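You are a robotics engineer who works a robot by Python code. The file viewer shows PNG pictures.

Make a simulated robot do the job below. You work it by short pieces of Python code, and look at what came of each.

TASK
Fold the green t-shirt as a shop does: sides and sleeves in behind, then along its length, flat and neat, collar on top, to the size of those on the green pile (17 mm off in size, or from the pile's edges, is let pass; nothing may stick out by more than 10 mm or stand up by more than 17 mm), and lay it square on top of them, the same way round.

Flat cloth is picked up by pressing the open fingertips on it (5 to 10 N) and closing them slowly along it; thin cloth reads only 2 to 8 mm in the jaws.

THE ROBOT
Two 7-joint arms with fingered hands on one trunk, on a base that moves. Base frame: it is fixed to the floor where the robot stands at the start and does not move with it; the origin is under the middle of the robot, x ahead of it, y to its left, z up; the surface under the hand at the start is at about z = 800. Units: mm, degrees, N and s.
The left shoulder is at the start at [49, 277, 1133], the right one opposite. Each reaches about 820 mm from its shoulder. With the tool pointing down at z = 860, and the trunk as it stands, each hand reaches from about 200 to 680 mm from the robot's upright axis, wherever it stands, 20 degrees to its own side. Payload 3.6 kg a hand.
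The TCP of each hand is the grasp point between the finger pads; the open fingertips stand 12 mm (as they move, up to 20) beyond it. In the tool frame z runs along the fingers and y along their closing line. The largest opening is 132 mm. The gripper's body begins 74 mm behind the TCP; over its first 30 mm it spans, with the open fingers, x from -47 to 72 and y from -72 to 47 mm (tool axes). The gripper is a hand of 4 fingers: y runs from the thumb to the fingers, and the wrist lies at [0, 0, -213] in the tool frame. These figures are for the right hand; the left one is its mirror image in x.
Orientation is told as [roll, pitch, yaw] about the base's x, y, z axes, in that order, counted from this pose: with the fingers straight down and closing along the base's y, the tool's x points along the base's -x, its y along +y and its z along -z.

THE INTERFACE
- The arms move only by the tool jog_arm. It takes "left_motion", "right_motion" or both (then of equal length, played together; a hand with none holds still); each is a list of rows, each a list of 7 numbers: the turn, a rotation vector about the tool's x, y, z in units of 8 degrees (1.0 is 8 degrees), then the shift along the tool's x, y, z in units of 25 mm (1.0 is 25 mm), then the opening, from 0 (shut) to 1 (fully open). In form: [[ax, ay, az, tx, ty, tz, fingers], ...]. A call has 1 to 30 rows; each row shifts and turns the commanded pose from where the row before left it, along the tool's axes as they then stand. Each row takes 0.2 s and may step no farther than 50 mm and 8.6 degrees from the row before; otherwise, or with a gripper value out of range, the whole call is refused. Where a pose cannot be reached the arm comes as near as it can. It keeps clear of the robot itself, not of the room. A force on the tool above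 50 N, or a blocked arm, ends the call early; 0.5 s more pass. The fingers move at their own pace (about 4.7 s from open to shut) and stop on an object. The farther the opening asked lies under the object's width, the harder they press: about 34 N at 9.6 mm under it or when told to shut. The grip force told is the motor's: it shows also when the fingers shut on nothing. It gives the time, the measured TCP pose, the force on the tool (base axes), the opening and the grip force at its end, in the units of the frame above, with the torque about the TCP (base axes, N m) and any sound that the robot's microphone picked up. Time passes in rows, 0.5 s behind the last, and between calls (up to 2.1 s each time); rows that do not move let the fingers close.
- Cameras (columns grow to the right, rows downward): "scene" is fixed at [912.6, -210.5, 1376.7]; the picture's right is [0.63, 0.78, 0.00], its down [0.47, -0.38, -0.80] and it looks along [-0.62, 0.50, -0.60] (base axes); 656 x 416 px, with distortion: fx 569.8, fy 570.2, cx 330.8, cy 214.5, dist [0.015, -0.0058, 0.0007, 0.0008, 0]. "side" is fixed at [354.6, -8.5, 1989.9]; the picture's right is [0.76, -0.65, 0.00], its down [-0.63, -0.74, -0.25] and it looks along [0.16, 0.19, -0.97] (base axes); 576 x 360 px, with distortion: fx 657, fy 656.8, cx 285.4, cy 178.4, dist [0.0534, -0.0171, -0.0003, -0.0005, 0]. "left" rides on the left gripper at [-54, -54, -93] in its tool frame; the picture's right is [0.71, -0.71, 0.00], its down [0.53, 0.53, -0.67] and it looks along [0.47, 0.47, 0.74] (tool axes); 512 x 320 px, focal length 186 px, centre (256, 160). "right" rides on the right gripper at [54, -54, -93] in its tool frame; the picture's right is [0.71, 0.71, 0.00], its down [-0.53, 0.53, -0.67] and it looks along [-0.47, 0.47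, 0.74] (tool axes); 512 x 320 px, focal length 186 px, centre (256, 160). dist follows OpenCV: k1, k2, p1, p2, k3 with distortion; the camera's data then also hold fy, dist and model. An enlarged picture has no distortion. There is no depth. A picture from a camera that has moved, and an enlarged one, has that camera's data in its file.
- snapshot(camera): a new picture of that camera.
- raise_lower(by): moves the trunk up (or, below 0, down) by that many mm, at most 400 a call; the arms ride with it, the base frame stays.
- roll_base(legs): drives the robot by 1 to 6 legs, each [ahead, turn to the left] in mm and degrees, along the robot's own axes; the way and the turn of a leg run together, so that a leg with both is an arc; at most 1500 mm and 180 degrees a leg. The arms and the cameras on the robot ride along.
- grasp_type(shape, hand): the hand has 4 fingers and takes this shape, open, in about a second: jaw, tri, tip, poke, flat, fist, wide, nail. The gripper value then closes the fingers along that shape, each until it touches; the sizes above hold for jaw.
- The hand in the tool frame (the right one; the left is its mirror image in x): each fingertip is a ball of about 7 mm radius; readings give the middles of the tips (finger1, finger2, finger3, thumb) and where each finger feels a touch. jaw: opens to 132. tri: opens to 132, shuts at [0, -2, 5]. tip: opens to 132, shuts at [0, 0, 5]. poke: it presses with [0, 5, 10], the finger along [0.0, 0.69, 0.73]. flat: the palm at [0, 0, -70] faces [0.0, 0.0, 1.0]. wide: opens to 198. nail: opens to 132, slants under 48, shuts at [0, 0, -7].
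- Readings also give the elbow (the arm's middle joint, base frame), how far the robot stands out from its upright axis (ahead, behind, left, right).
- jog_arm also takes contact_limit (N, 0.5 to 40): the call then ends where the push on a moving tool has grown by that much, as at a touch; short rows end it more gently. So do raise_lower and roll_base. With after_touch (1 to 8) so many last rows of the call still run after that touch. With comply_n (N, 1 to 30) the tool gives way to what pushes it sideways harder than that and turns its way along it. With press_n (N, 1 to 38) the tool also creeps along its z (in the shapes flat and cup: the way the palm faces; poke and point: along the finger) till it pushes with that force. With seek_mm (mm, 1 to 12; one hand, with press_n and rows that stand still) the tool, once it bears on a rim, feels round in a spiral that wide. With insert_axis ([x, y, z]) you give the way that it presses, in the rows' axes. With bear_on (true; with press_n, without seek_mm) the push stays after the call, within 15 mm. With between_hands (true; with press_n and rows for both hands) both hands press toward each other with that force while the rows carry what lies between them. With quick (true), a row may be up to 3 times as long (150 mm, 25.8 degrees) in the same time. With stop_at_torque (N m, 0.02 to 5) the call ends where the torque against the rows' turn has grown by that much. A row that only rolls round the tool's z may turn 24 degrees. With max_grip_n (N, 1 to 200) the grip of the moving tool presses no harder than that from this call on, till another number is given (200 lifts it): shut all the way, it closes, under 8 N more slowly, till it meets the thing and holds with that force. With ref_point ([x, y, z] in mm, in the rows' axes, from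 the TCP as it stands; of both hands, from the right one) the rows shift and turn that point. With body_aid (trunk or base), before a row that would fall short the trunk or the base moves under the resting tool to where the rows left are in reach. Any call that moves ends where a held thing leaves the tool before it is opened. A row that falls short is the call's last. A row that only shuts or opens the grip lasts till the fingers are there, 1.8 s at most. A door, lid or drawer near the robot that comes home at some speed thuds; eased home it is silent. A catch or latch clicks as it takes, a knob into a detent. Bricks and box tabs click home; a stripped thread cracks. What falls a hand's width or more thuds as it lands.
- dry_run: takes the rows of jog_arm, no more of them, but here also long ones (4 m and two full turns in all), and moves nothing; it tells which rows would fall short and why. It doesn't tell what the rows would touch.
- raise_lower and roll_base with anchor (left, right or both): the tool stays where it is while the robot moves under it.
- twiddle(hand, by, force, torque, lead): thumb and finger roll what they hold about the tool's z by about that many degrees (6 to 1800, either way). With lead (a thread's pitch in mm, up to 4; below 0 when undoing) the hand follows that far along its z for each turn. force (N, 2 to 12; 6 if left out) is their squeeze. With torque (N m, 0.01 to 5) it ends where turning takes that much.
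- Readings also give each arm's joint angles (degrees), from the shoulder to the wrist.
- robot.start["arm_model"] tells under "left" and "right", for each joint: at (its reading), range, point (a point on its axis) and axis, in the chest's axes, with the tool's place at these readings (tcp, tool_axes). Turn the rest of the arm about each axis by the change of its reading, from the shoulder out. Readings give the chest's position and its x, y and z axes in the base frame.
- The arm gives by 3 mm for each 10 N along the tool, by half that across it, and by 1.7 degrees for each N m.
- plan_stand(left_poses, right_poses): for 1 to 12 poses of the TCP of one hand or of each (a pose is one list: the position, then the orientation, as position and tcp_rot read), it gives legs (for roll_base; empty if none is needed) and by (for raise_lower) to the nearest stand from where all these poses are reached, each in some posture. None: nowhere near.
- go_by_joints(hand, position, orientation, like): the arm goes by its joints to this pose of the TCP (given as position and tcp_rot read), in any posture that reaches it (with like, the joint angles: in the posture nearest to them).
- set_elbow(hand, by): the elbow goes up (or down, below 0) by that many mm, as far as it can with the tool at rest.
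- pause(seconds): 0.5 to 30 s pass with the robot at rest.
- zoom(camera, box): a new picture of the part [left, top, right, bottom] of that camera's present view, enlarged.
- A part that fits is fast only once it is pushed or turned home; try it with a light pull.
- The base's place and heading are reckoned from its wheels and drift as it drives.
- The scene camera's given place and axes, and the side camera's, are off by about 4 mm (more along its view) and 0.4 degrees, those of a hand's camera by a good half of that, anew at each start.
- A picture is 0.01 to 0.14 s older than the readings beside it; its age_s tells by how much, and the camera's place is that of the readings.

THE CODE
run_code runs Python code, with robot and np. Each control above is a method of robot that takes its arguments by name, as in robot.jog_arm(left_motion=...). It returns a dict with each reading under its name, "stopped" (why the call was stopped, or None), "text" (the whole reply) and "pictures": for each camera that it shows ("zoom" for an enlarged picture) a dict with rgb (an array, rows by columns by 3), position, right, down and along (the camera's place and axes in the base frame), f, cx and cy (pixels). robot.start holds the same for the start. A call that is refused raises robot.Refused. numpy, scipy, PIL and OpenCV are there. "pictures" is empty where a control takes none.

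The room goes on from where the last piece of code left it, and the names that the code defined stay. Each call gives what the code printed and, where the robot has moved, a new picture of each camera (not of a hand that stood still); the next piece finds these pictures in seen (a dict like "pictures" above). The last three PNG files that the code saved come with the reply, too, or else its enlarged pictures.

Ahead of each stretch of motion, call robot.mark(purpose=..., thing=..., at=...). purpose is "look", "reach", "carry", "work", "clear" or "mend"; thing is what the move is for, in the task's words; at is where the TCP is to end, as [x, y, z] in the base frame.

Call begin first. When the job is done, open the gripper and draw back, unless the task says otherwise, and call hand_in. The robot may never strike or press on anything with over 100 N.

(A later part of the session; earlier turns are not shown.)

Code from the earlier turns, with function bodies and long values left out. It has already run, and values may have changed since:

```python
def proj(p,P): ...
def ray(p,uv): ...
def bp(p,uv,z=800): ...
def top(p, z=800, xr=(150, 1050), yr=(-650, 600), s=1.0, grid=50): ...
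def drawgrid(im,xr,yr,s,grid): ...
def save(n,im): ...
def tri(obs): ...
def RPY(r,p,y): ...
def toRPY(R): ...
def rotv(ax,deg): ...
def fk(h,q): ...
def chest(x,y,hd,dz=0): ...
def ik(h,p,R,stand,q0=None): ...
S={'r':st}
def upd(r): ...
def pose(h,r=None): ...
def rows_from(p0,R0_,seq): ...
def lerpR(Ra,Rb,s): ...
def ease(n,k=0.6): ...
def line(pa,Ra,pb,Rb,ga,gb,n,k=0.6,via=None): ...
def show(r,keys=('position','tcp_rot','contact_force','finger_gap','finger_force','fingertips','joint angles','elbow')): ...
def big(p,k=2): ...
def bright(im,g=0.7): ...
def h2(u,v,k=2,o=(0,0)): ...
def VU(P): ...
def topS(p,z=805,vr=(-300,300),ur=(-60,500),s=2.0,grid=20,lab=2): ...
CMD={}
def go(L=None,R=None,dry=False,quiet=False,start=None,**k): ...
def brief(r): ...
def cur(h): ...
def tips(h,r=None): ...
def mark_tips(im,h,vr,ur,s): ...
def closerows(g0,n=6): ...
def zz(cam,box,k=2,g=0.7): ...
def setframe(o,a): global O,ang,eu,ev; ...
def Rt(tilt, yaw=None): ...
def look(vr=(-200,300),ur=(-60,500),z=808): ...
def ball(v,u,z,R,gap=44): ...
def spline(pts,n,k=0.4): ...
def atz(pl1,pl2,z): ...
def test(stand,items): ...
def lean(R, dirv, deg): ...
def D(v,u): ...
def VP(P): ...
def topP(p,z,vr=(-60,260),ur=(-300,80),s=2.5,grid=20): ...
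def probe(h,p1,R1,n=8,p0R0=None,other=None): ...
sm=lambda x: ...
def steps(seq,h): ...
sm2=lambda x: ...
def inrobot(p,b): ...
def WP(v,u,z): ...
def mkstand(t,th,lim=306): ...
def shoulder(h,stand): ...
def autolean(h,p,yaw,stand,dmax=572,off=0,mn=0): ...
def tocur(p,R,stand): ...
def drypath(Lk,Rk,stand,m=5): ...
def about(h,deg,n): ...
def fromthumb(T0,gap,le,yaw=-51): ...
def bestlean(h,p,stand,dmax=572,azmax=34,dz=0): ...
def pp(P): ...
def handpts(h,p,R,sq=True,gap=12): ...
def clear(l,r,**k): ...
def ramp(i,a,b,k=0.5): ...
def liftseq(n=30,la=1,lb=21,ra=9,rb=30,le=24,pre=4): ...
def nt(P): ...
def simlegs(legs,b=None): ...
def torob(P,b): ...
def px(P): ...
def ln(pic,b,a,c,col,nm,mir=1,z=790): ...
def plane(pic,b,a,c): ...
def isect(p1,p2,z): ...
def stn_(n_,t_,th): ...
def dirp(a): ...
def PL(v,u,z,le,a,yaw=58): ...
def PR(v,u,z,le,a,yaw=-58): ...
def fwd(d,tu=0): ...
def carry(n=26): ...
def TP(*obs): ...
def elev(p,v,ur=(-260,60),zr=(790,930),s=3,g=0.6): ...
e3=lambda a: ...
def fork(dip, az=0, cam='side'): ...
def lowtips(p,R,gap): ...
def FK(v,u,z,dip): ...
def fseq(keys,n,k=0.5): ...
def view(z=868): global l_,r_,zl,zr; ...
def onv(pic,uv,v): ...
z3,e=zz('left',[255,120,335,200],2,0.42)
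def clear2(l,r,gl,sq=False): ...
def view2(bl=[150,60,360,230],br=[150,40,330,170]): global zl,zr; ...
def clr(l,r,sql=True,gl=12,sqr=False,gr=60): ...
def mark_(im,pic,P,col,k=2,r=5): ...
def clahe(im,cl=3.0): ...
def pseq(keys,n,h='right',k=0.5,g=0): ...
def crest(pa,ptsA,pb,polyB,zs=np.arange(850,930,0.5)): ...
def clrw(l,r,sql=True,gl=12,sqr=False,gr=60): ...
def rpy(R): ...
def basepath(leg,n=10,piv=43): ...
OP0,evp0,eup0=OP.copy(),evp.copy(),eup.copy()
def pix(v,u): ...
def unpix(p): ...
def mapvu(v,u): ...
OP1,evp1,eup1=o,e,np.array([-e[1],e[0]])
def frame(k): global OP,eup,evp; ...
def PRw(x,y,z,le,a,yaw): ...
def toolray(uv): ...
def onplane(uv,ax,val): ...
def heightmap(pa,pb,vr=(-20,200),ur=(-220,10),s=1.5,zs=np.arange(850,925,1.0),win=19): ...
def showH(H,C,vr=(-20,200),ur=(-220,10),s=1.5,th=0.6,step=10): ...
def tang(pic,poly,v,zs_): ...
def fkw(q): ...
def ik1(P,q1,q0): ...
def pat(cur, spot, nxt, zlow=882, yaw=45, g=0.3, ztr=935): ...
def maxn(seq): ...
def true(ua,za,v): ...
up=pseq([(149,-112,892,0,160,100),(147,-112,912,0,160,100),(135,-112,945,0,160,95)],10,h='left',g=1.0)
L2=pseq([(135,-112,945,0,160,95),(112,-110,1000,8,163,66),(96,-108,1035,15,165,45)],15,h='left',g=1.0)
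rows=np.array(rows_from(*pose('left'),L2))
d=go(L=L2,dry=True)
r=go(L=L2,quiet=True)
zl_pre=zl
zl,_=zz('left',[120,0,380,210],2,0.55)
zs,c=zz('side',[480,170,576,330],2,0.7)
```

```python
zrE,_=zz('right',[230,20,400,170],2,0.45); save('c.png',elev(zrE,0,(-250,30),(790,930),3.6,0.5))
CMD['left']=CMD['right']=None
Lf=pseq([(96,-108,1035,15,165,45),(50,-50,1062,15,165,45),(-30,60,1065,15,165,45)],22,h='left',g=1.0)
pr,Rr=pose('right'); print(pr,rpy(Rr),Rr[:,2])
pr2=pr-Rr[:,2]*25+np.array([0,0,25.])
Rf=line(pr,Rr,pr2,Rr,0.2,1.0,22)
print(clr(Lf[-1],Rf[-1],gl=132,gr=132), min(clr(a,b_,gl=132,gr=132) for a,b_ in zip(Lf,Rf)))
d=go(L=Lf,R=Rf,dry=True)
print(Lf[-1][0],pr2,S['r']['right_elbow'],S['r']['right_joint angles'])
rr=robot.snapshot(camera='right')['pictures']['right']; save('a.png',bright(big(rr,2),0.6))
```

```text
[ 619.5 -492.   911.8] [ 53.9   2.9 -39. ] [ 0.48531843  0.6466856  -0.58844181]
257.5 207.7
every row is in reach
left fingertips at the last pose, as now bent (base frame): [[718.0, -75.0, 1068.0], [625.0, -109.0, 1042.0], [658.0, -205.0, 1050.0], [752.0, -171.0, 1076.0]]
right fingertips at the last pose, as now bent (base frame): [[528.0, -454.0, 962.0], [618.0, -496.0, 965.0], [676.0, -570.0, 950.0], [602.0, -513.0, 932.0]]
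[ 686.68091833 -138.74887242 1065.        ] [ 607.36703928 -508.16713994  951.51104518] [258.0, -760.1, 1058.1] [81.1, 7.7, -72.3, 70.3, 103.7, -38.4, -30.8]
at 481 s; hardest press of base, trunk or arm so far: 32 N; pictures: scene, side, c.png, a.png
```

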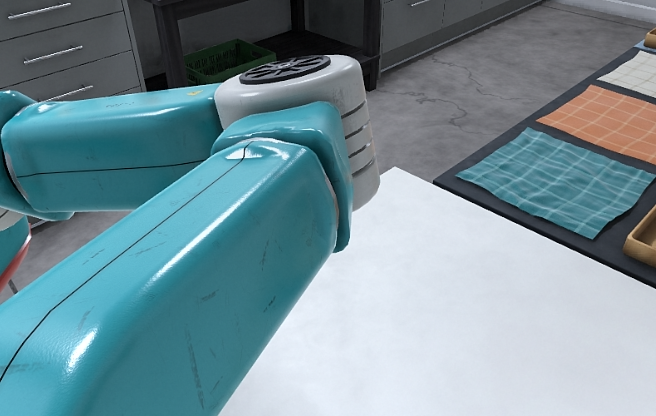

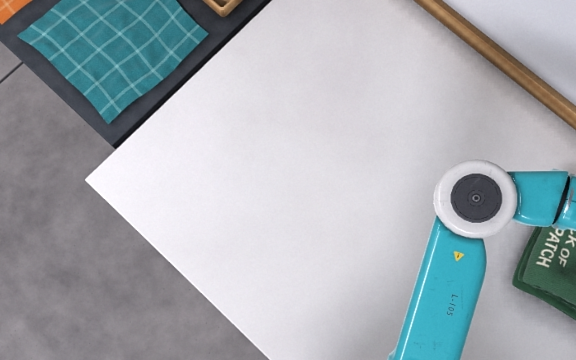

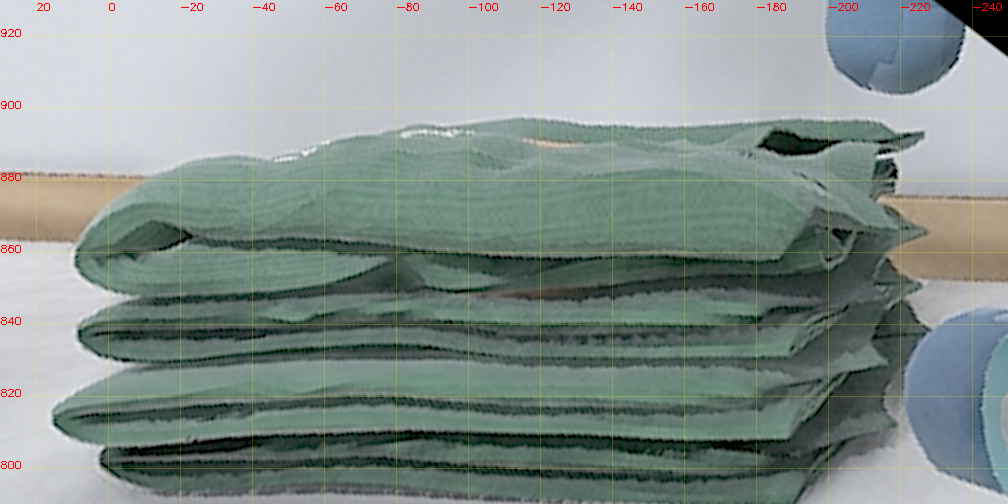

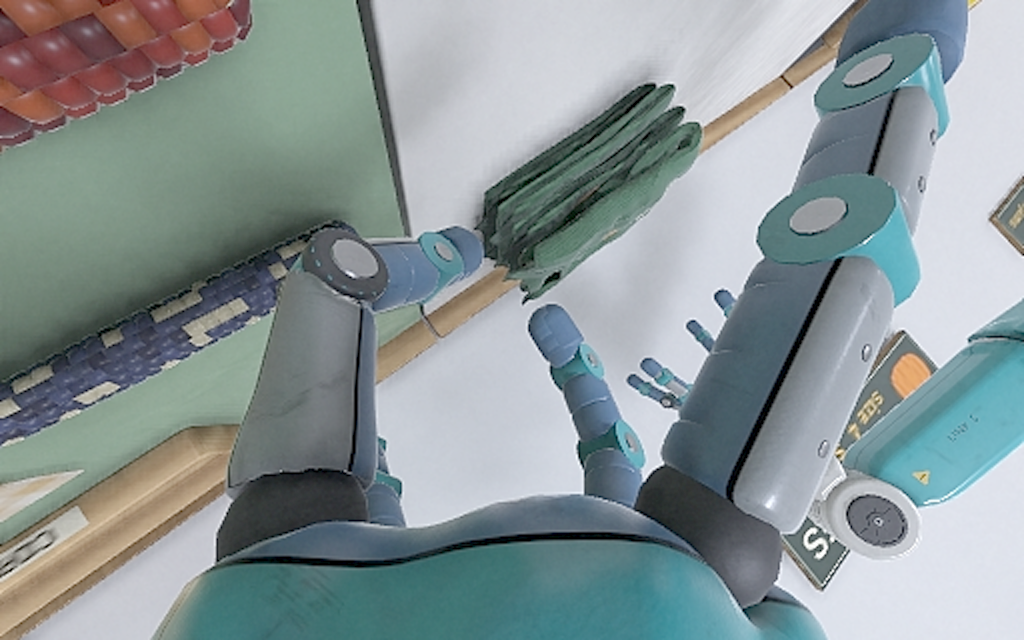

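```python
CMD['left']=CMD['right']=None
zr_ref=zrE
g=0.18
A1=pseq([(96,-108,1035,15,165,45),(125,-72,985,6,162,45),(142,-50,930,0,160,45),(143,-49,912,0,160,45)],21,h='left',g=g)
A2=pseq([(143,-49,912,0,160,45),(143,-49,884,0,160,45)],6,h='left',g=g)
A2=A2+[A2[-1]]+pseq([(143,-49,884,0,160,45),(143,-50,914,0,160,45),(143,-110,938,0,160,45),(143,-174,932,0,160,45)],15,h='left',g=g)
ext=pseq([(143,-174,932,0,160,45),(143,-175,884,0,160,45)],3,h='left',g=g)
d=go(L=A1,dry=True); assert 'every row' in d['text']
d=go(L=[A1[-1]]+A2+ext,dry=True); assert 'every row' in d['text']
robot.mark(purpose='work',thing='far side of the folded green t-shirt, patted flat',at=[float(x) for x in WP(143,-49,884)])
r=go(L=A1,quiet=True); print(r['stopped'],r['left_finger_gap'],r['left_fingertips'])
assert r['stopped'] is None and r['left_finger_gap']<40
r=go(L=A2,quiet=True); print(r['stopped'],r['left_position'],r['left_joint angles'])
zrE,_=zz('right',[230,20,400,170],2,0.45); save('c.png',np.vstack([elev(zr_ref,0,(-250,30),(840,930),3.6,0.5),elev(zrE,0,(-250,30),(840,930),3.6,0.5)]))
zl2,im=zz('left',[0,0,512,320],2,0.55); print(VP(zl2['position']),zl2['position'][2])
save('b.png',topP(zl2,885,(20,220),(-250,50),3.2,10))
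```

```text
every row is in reach
left fingertips at the last pose, as now bent (base frame): [[917.0, -121.0, 906.0], [821.0, -155.0, 905.0], [855.0, -251.0, 907.0], [952.0, -218.0, 907.0]]
every row is in reach
left fingertips at the last pose, as now bent (base frame): [[958.0, -240.0, 879.0], [862.0, -275.0, 878.0], [896.0, -371.0, 879.0], [993.0, -337.0, 879.0]]
None 23.8 [[-18.1, -0.5, 4.8], [0.1, 18.9, 4.9], [18.2, 0.8, 5.6], [0.0, -18.9, 5.0]]
None [926.8, -304.6, 931.5] [61.6, 74.7, -49.8, 60.1, -93.3, 94.3, 17.0]
[[ 220. -174.]] 1024.3
at 490 s; hardest press of base, trunk or arm so far: 32 N; pictures: scene, left, side, c.png, b.png
```

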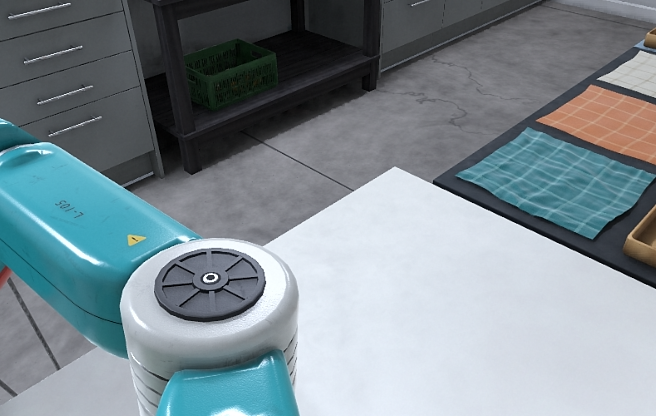

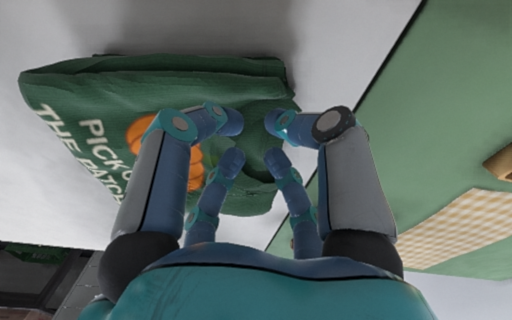

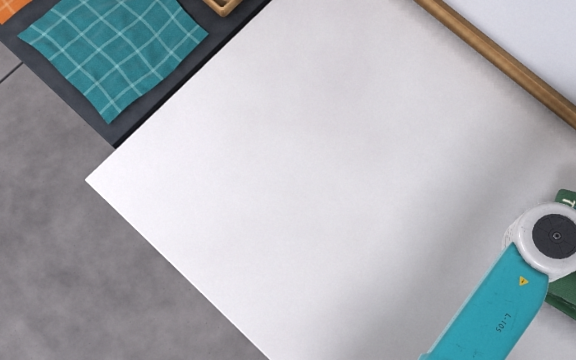

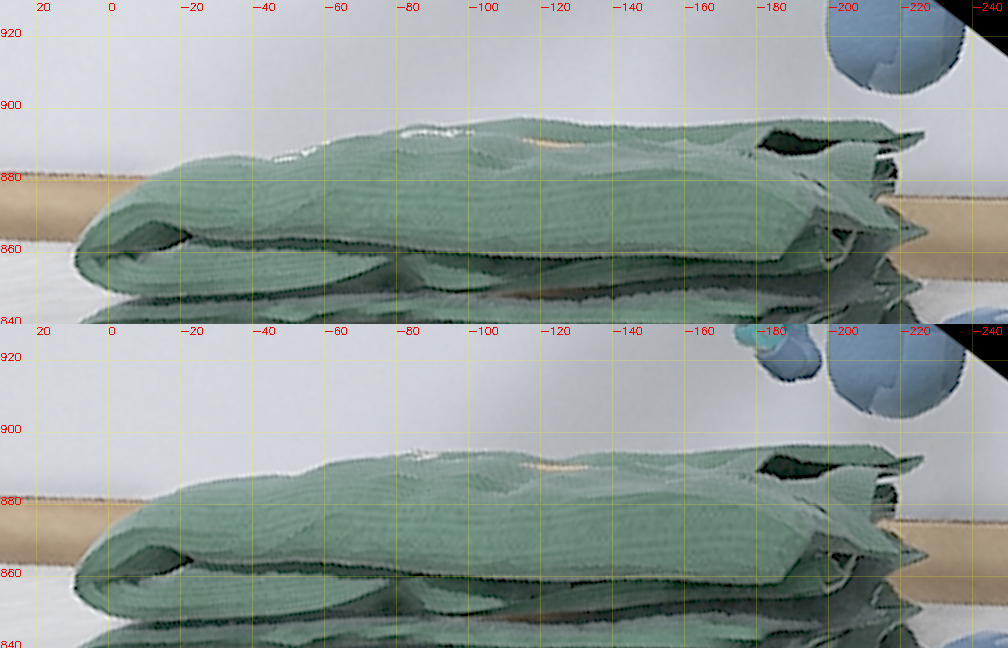

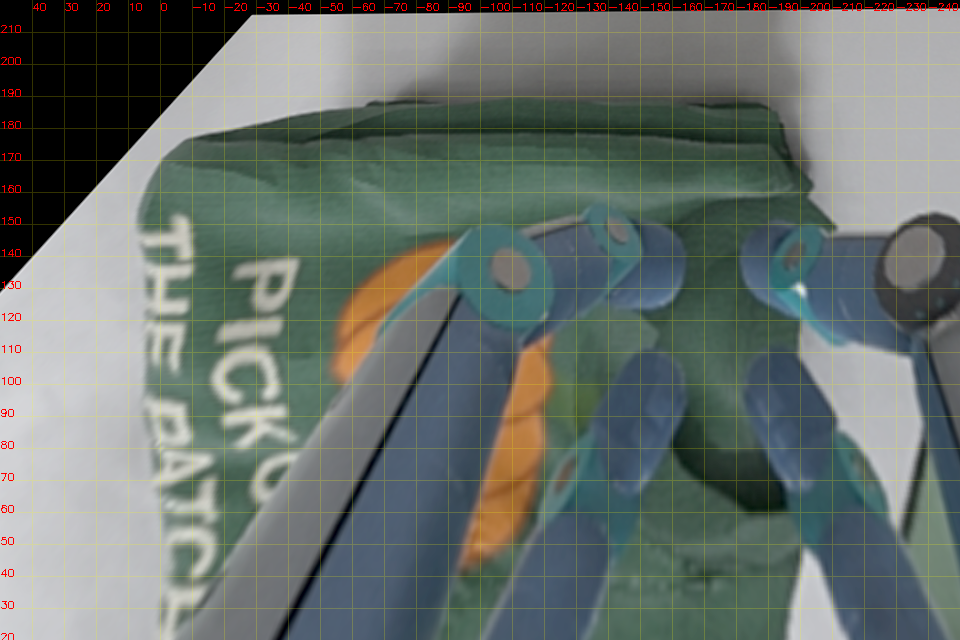

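```python
CMD['left']=CMD['right']=None
zr_ref=zrE
B=pseq([(143,-174,932,0,160,45),(143,-175,910,0,160,45),(143,-175,884,0,160,45)],9,h='left',g=g)
B=B+[B[-1]]+pseq([(143,-175,884,0,160,45,g),(143,-174,915,0,160,45,g),(125,-150,980,7,163,45,0.6),(96,-108,1035,15,165,45,1.0)],20,h='left')
d=go(L=B,dry=True); assert 'every row' in d['text']
robot.mark(purpose='work',thing='far shoulder of the folded green t-shirt, patted flat',at=[float(x) for x in WP(143,-175,884)])
r=go(L=B,quiet=True); print(r['stopped'],r['left_position'],r['left_joint angles'],r['left_finger_gap'])
zrE,_=zz('right',[230,20,400,170],2,0.45); save('c.png',np.vstack([elev(zr_ref,0,(-250,30),(840,930),3.6,0.5),elev(zrE,0,(-250,30),(790,930),3.6,0.5)]))
zl_pre=zl
zl,_=zz('left',[120,0,380,210],2,0.55); print(VP(zl['position']),zl['position'][2])
save('a.png',topP(zl,875,(-60,220),(-250,50),3.2,10))
save('b.png',np.vstack([topP(zl_pre,870,(140,205),(-230,20),4.5,10),topP(zl,870,(140,205),(-230,20),4.5,10)]))
```

```text
every row is in reach
left fingertips at the last pose, as now bent (base frame): [[868.0, -241.0, 1032.0], [844.0, -249.0, 1026.0], [854.0, -273.0, 1028.0], [877.0, -265.0, 1034.0]]
None [859.7, -257.0, 1034.4] [55.6, 100.6, -43.0, 98.4, -89.2, 90.1, 34.8] 130.8
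[[ 146.3 -100.1]] 1143.0
at 497 s; hardest press of base, trunk or arm so far: 32 N; pictures: scene, left, side, c.png, a.png, b.png
```

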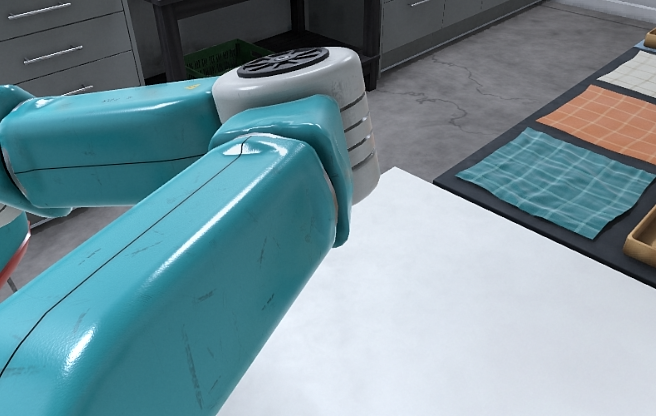

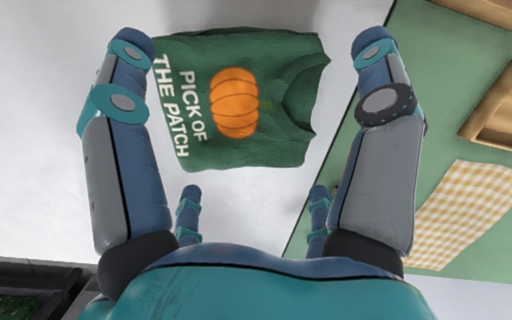

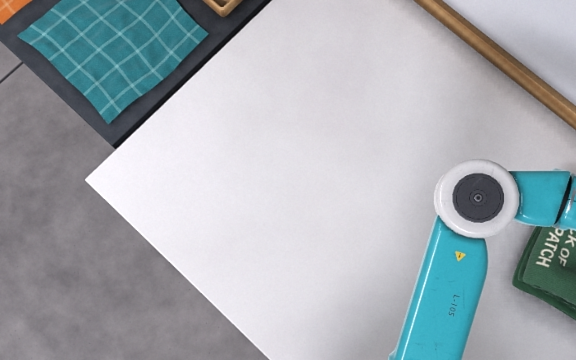

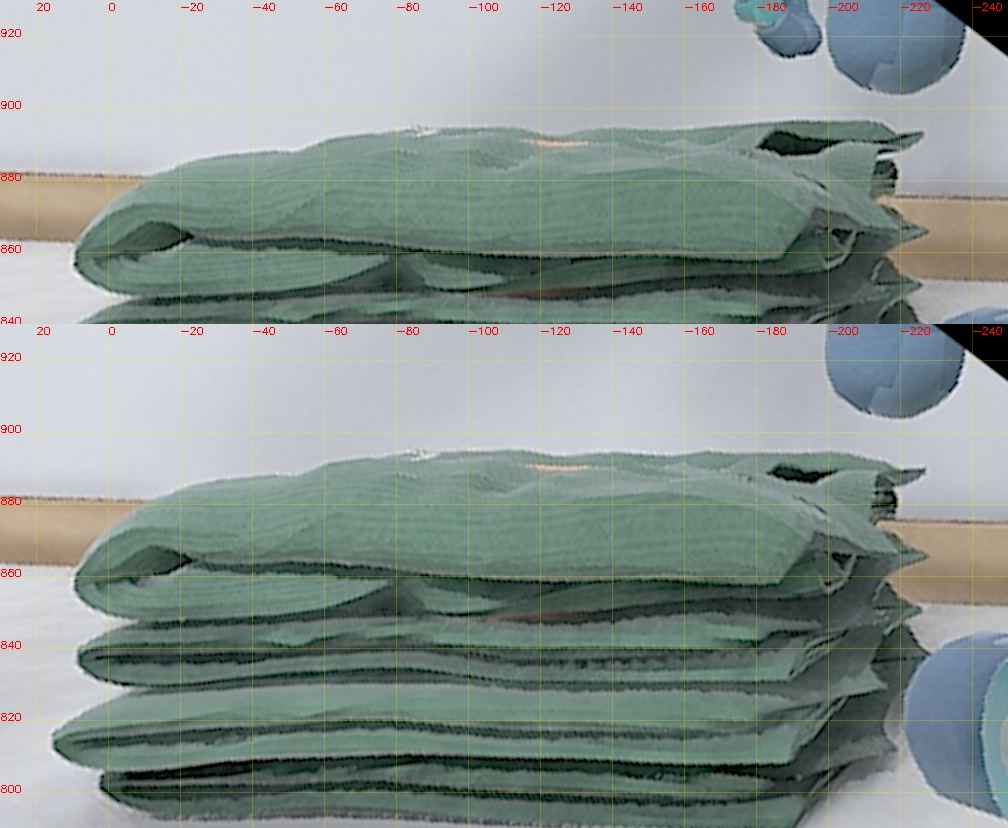

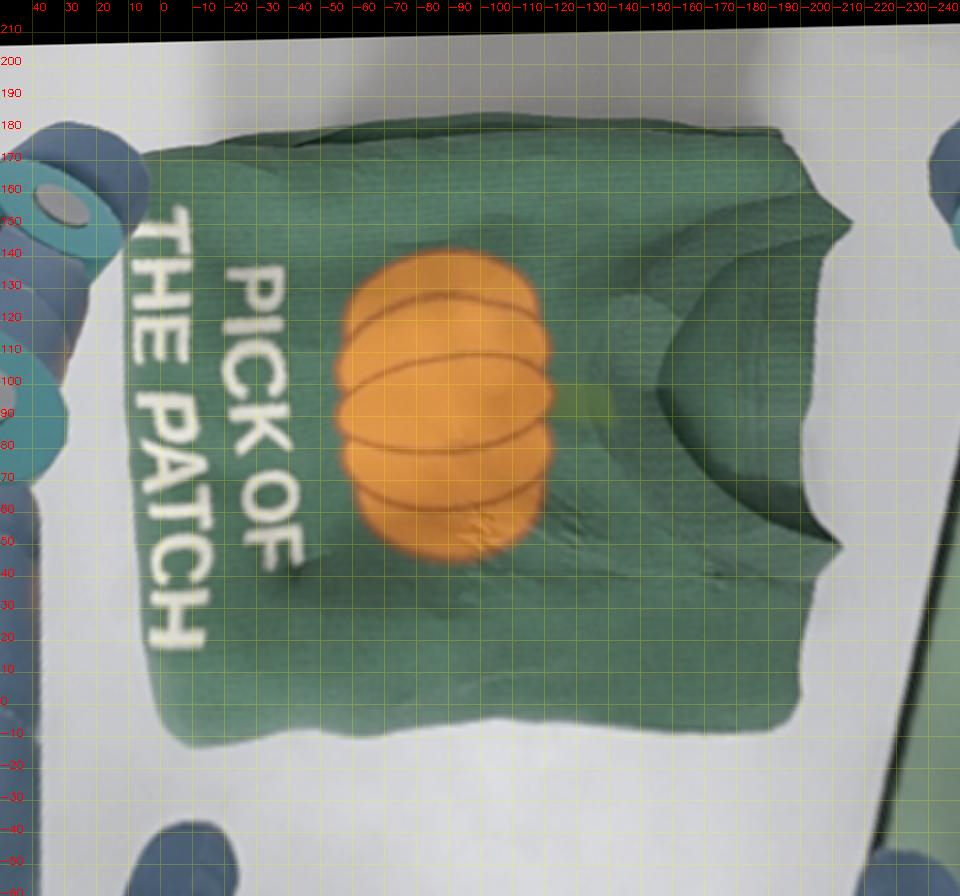

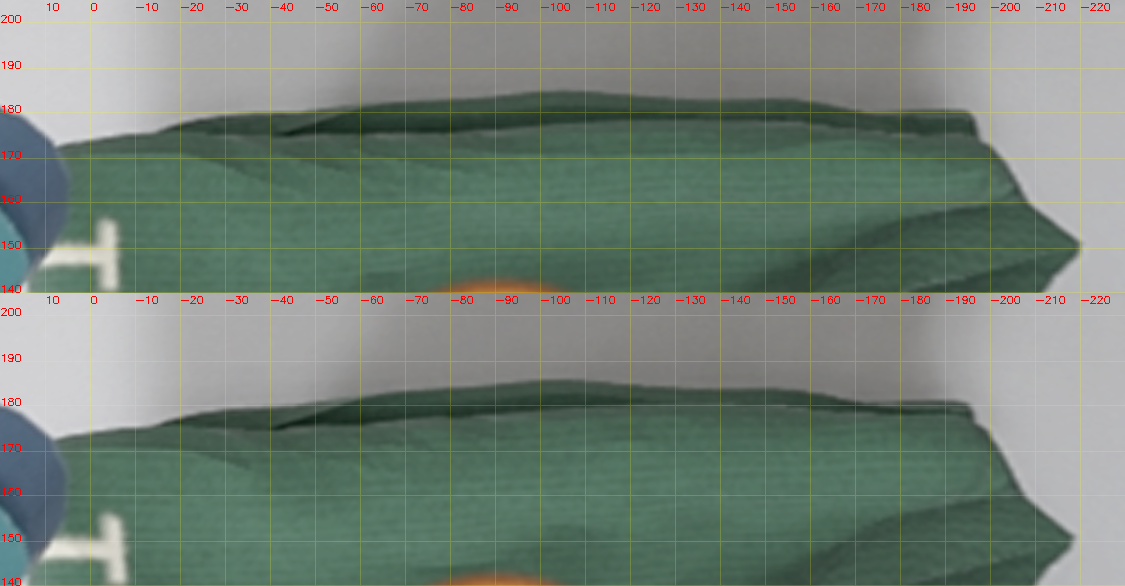

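```python
CMD['left']=CMD['right']=None
Lf=pseq([(96,-108,1035,15,165,45),(50,-50,1062,15,165,45),(-30,60,1065,15,165,45)],20,h='left',g=1.0)
pr,Rr=pose('right'); pr2=pr+np.array([0,0,40.])
Rf=line(pr,Rr,pr2,Rr,0.3,1.0,20)
d=go(L=Lf,R=Rf,dry=True); assert 'every row' in d['text']
robot.mark(purpose='clear',thing='green t-shirt on the green pile',at=[float(x) for x in Lf[-1][0]])
r=go(L=Lf,R=Rf,quiet=True); print(r['stopped'],r['left_position'],r['right_position'],r['left_finger_gap'],r['right_finger_gap'],r['hardest press of base, trunk or arm so far'])
zs,c=zz('side',[480,170,576,330],2,0.7); save('c.png',c)
zr4,c=zz('right',[230,0,420,160],2,0.5); save('b.png',c)
zl3,c=zz('left',[200,0,512,200],2,0.55); save('a.png',c)
```

```text
every row is in reach
left fingertips at the last pose, as now bent (base frame): [[718.0, -73.0, 1069.0], [625.0, -107.0, 1043.0], [658.0, -204.0, 1050.0], [751.0, -170.0, 1076.0]]
right fingertips at the last pose, as now bent (base frame): [[541.0, -438.0, 962.0], [630.0, -480.0, 965.0], [688.0, -554.0, 950.0], [614.0, -498.0, 932.0]]
None [686.2, -138.2, 1064.3] [619.7, -491.9, 951.1] 131.0 131.5 32 N
at 501 s; hardest press of base, trunk or arm so far: 32 N; pictures: scene, right, left, side, c.png, b.png, a.png
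```

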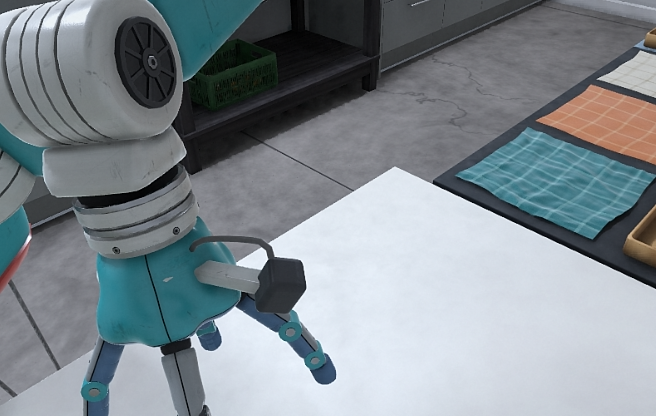

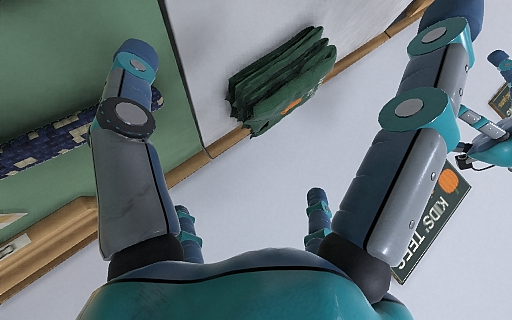

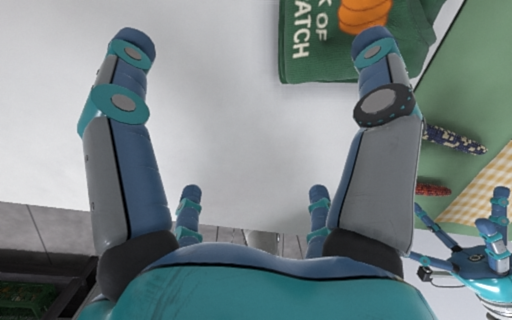

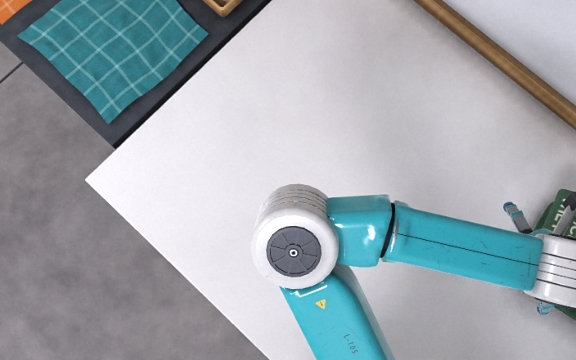

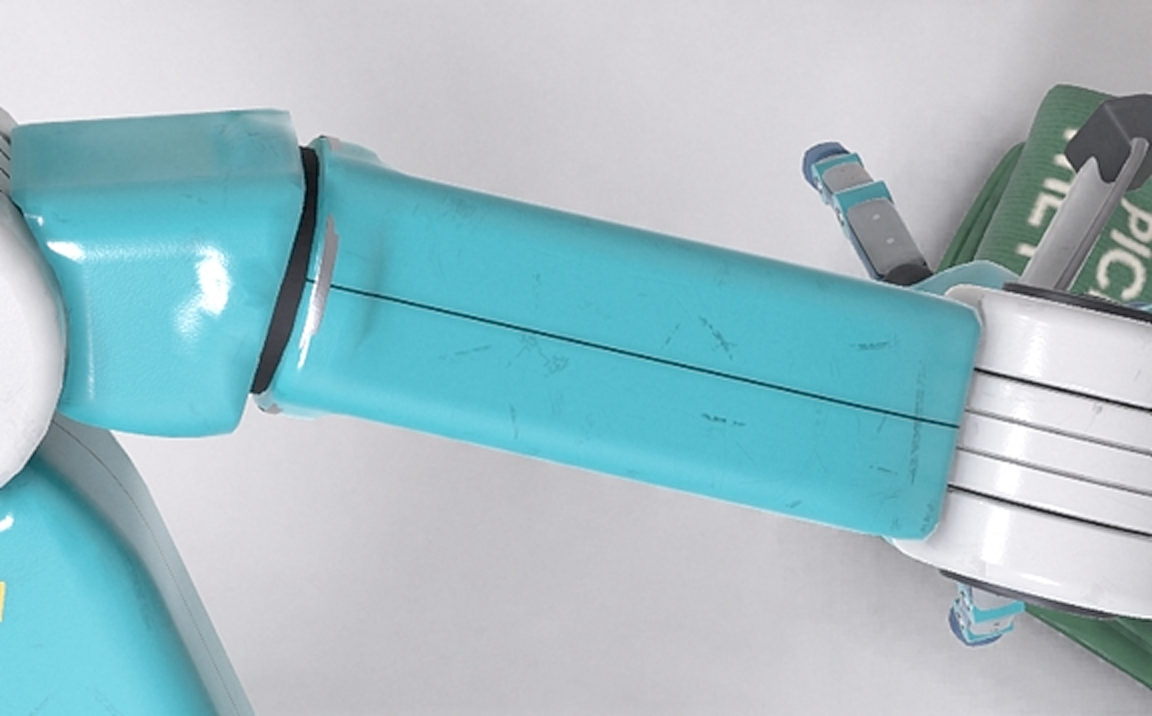

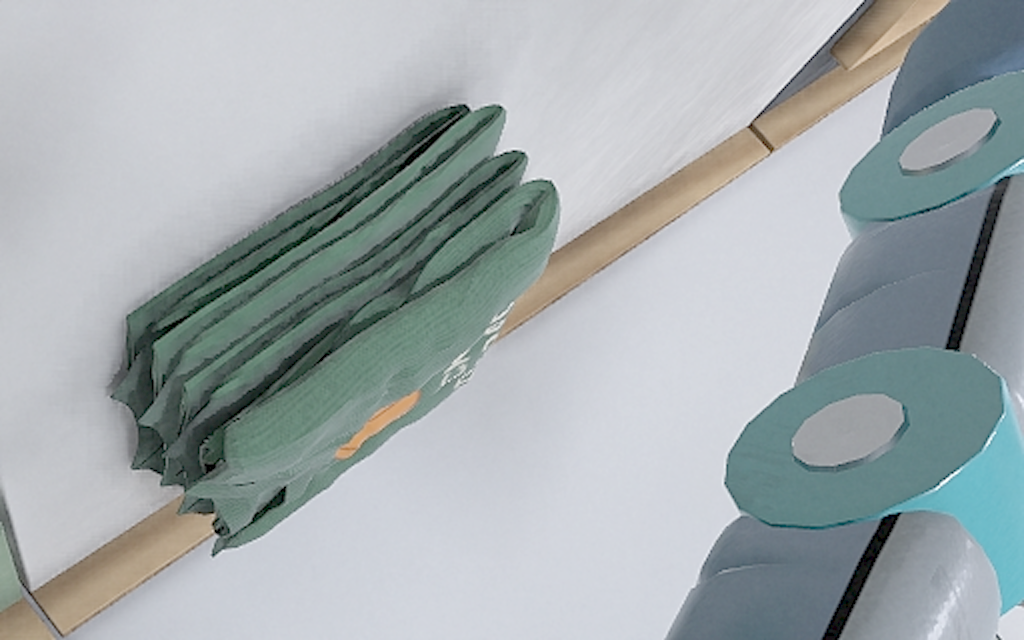

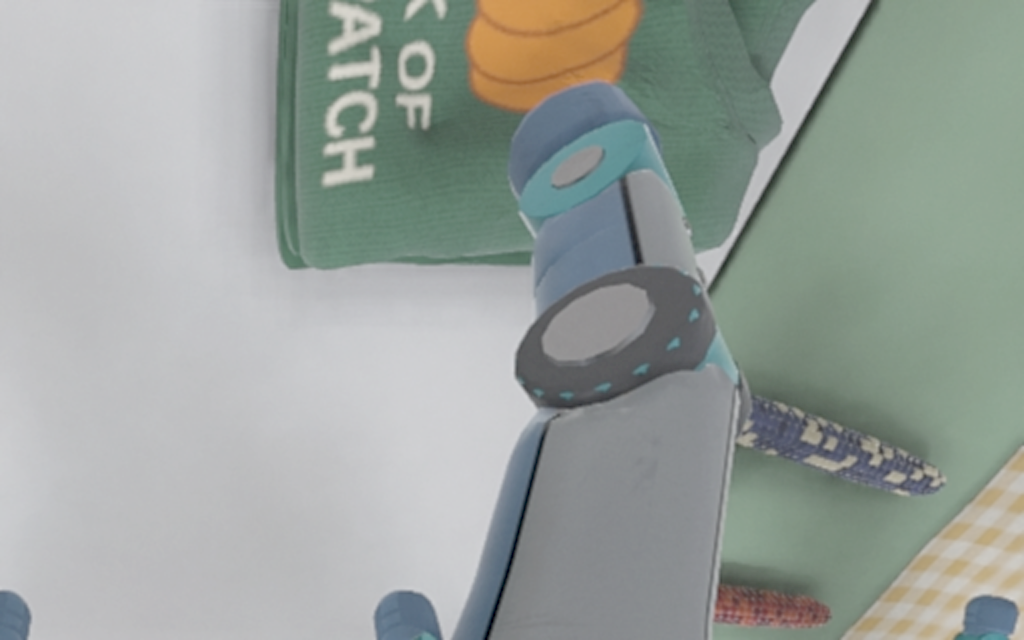

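```python
frame(1)
zl4,_=zz('left',[260,0,452,120],2,0.55); print(VP(zl4['position']),zl4['position'][2])
save('a.png',topP(zl4,868,(-40,80),(-230,40),4,10))
frame(0)
zs4,_=zz('side',[516,175,576,235],2,0.7); print(VP(zs4['position']),zs4['position'][2])
save('b.png',np.hstack([topP(zs4,860,(110,210),(-50,50),5,10),topP(zs4,838,(110,210),(-50,50),5,10)]))
frame(1)
```

```text
[[20.2 68.9]] 1172.9
[[-300.4  288.3]] 1989.9
at 501 s; hardest press of base, trunk or arm so far: 32 N; pictures: a.png, b.png
```

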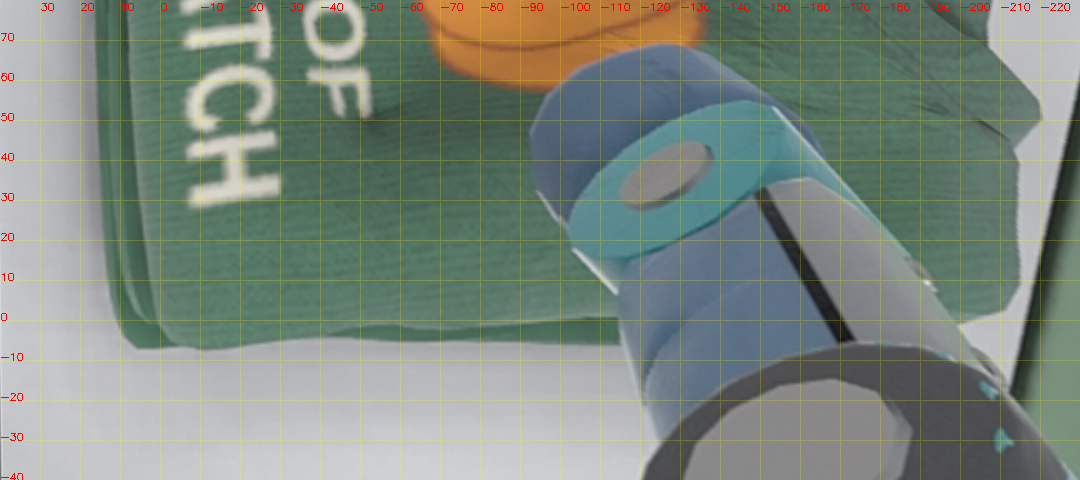

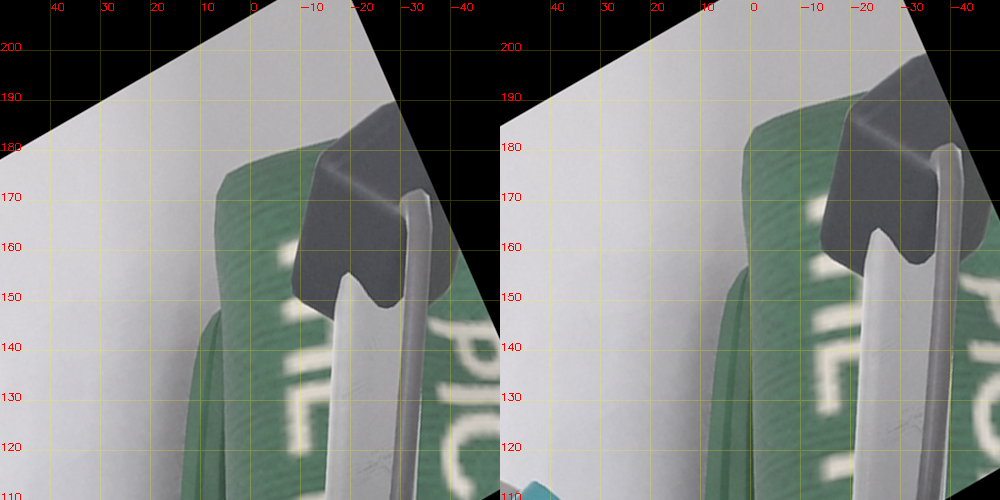

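Request:
hand_in()

```text
Handed in.
```

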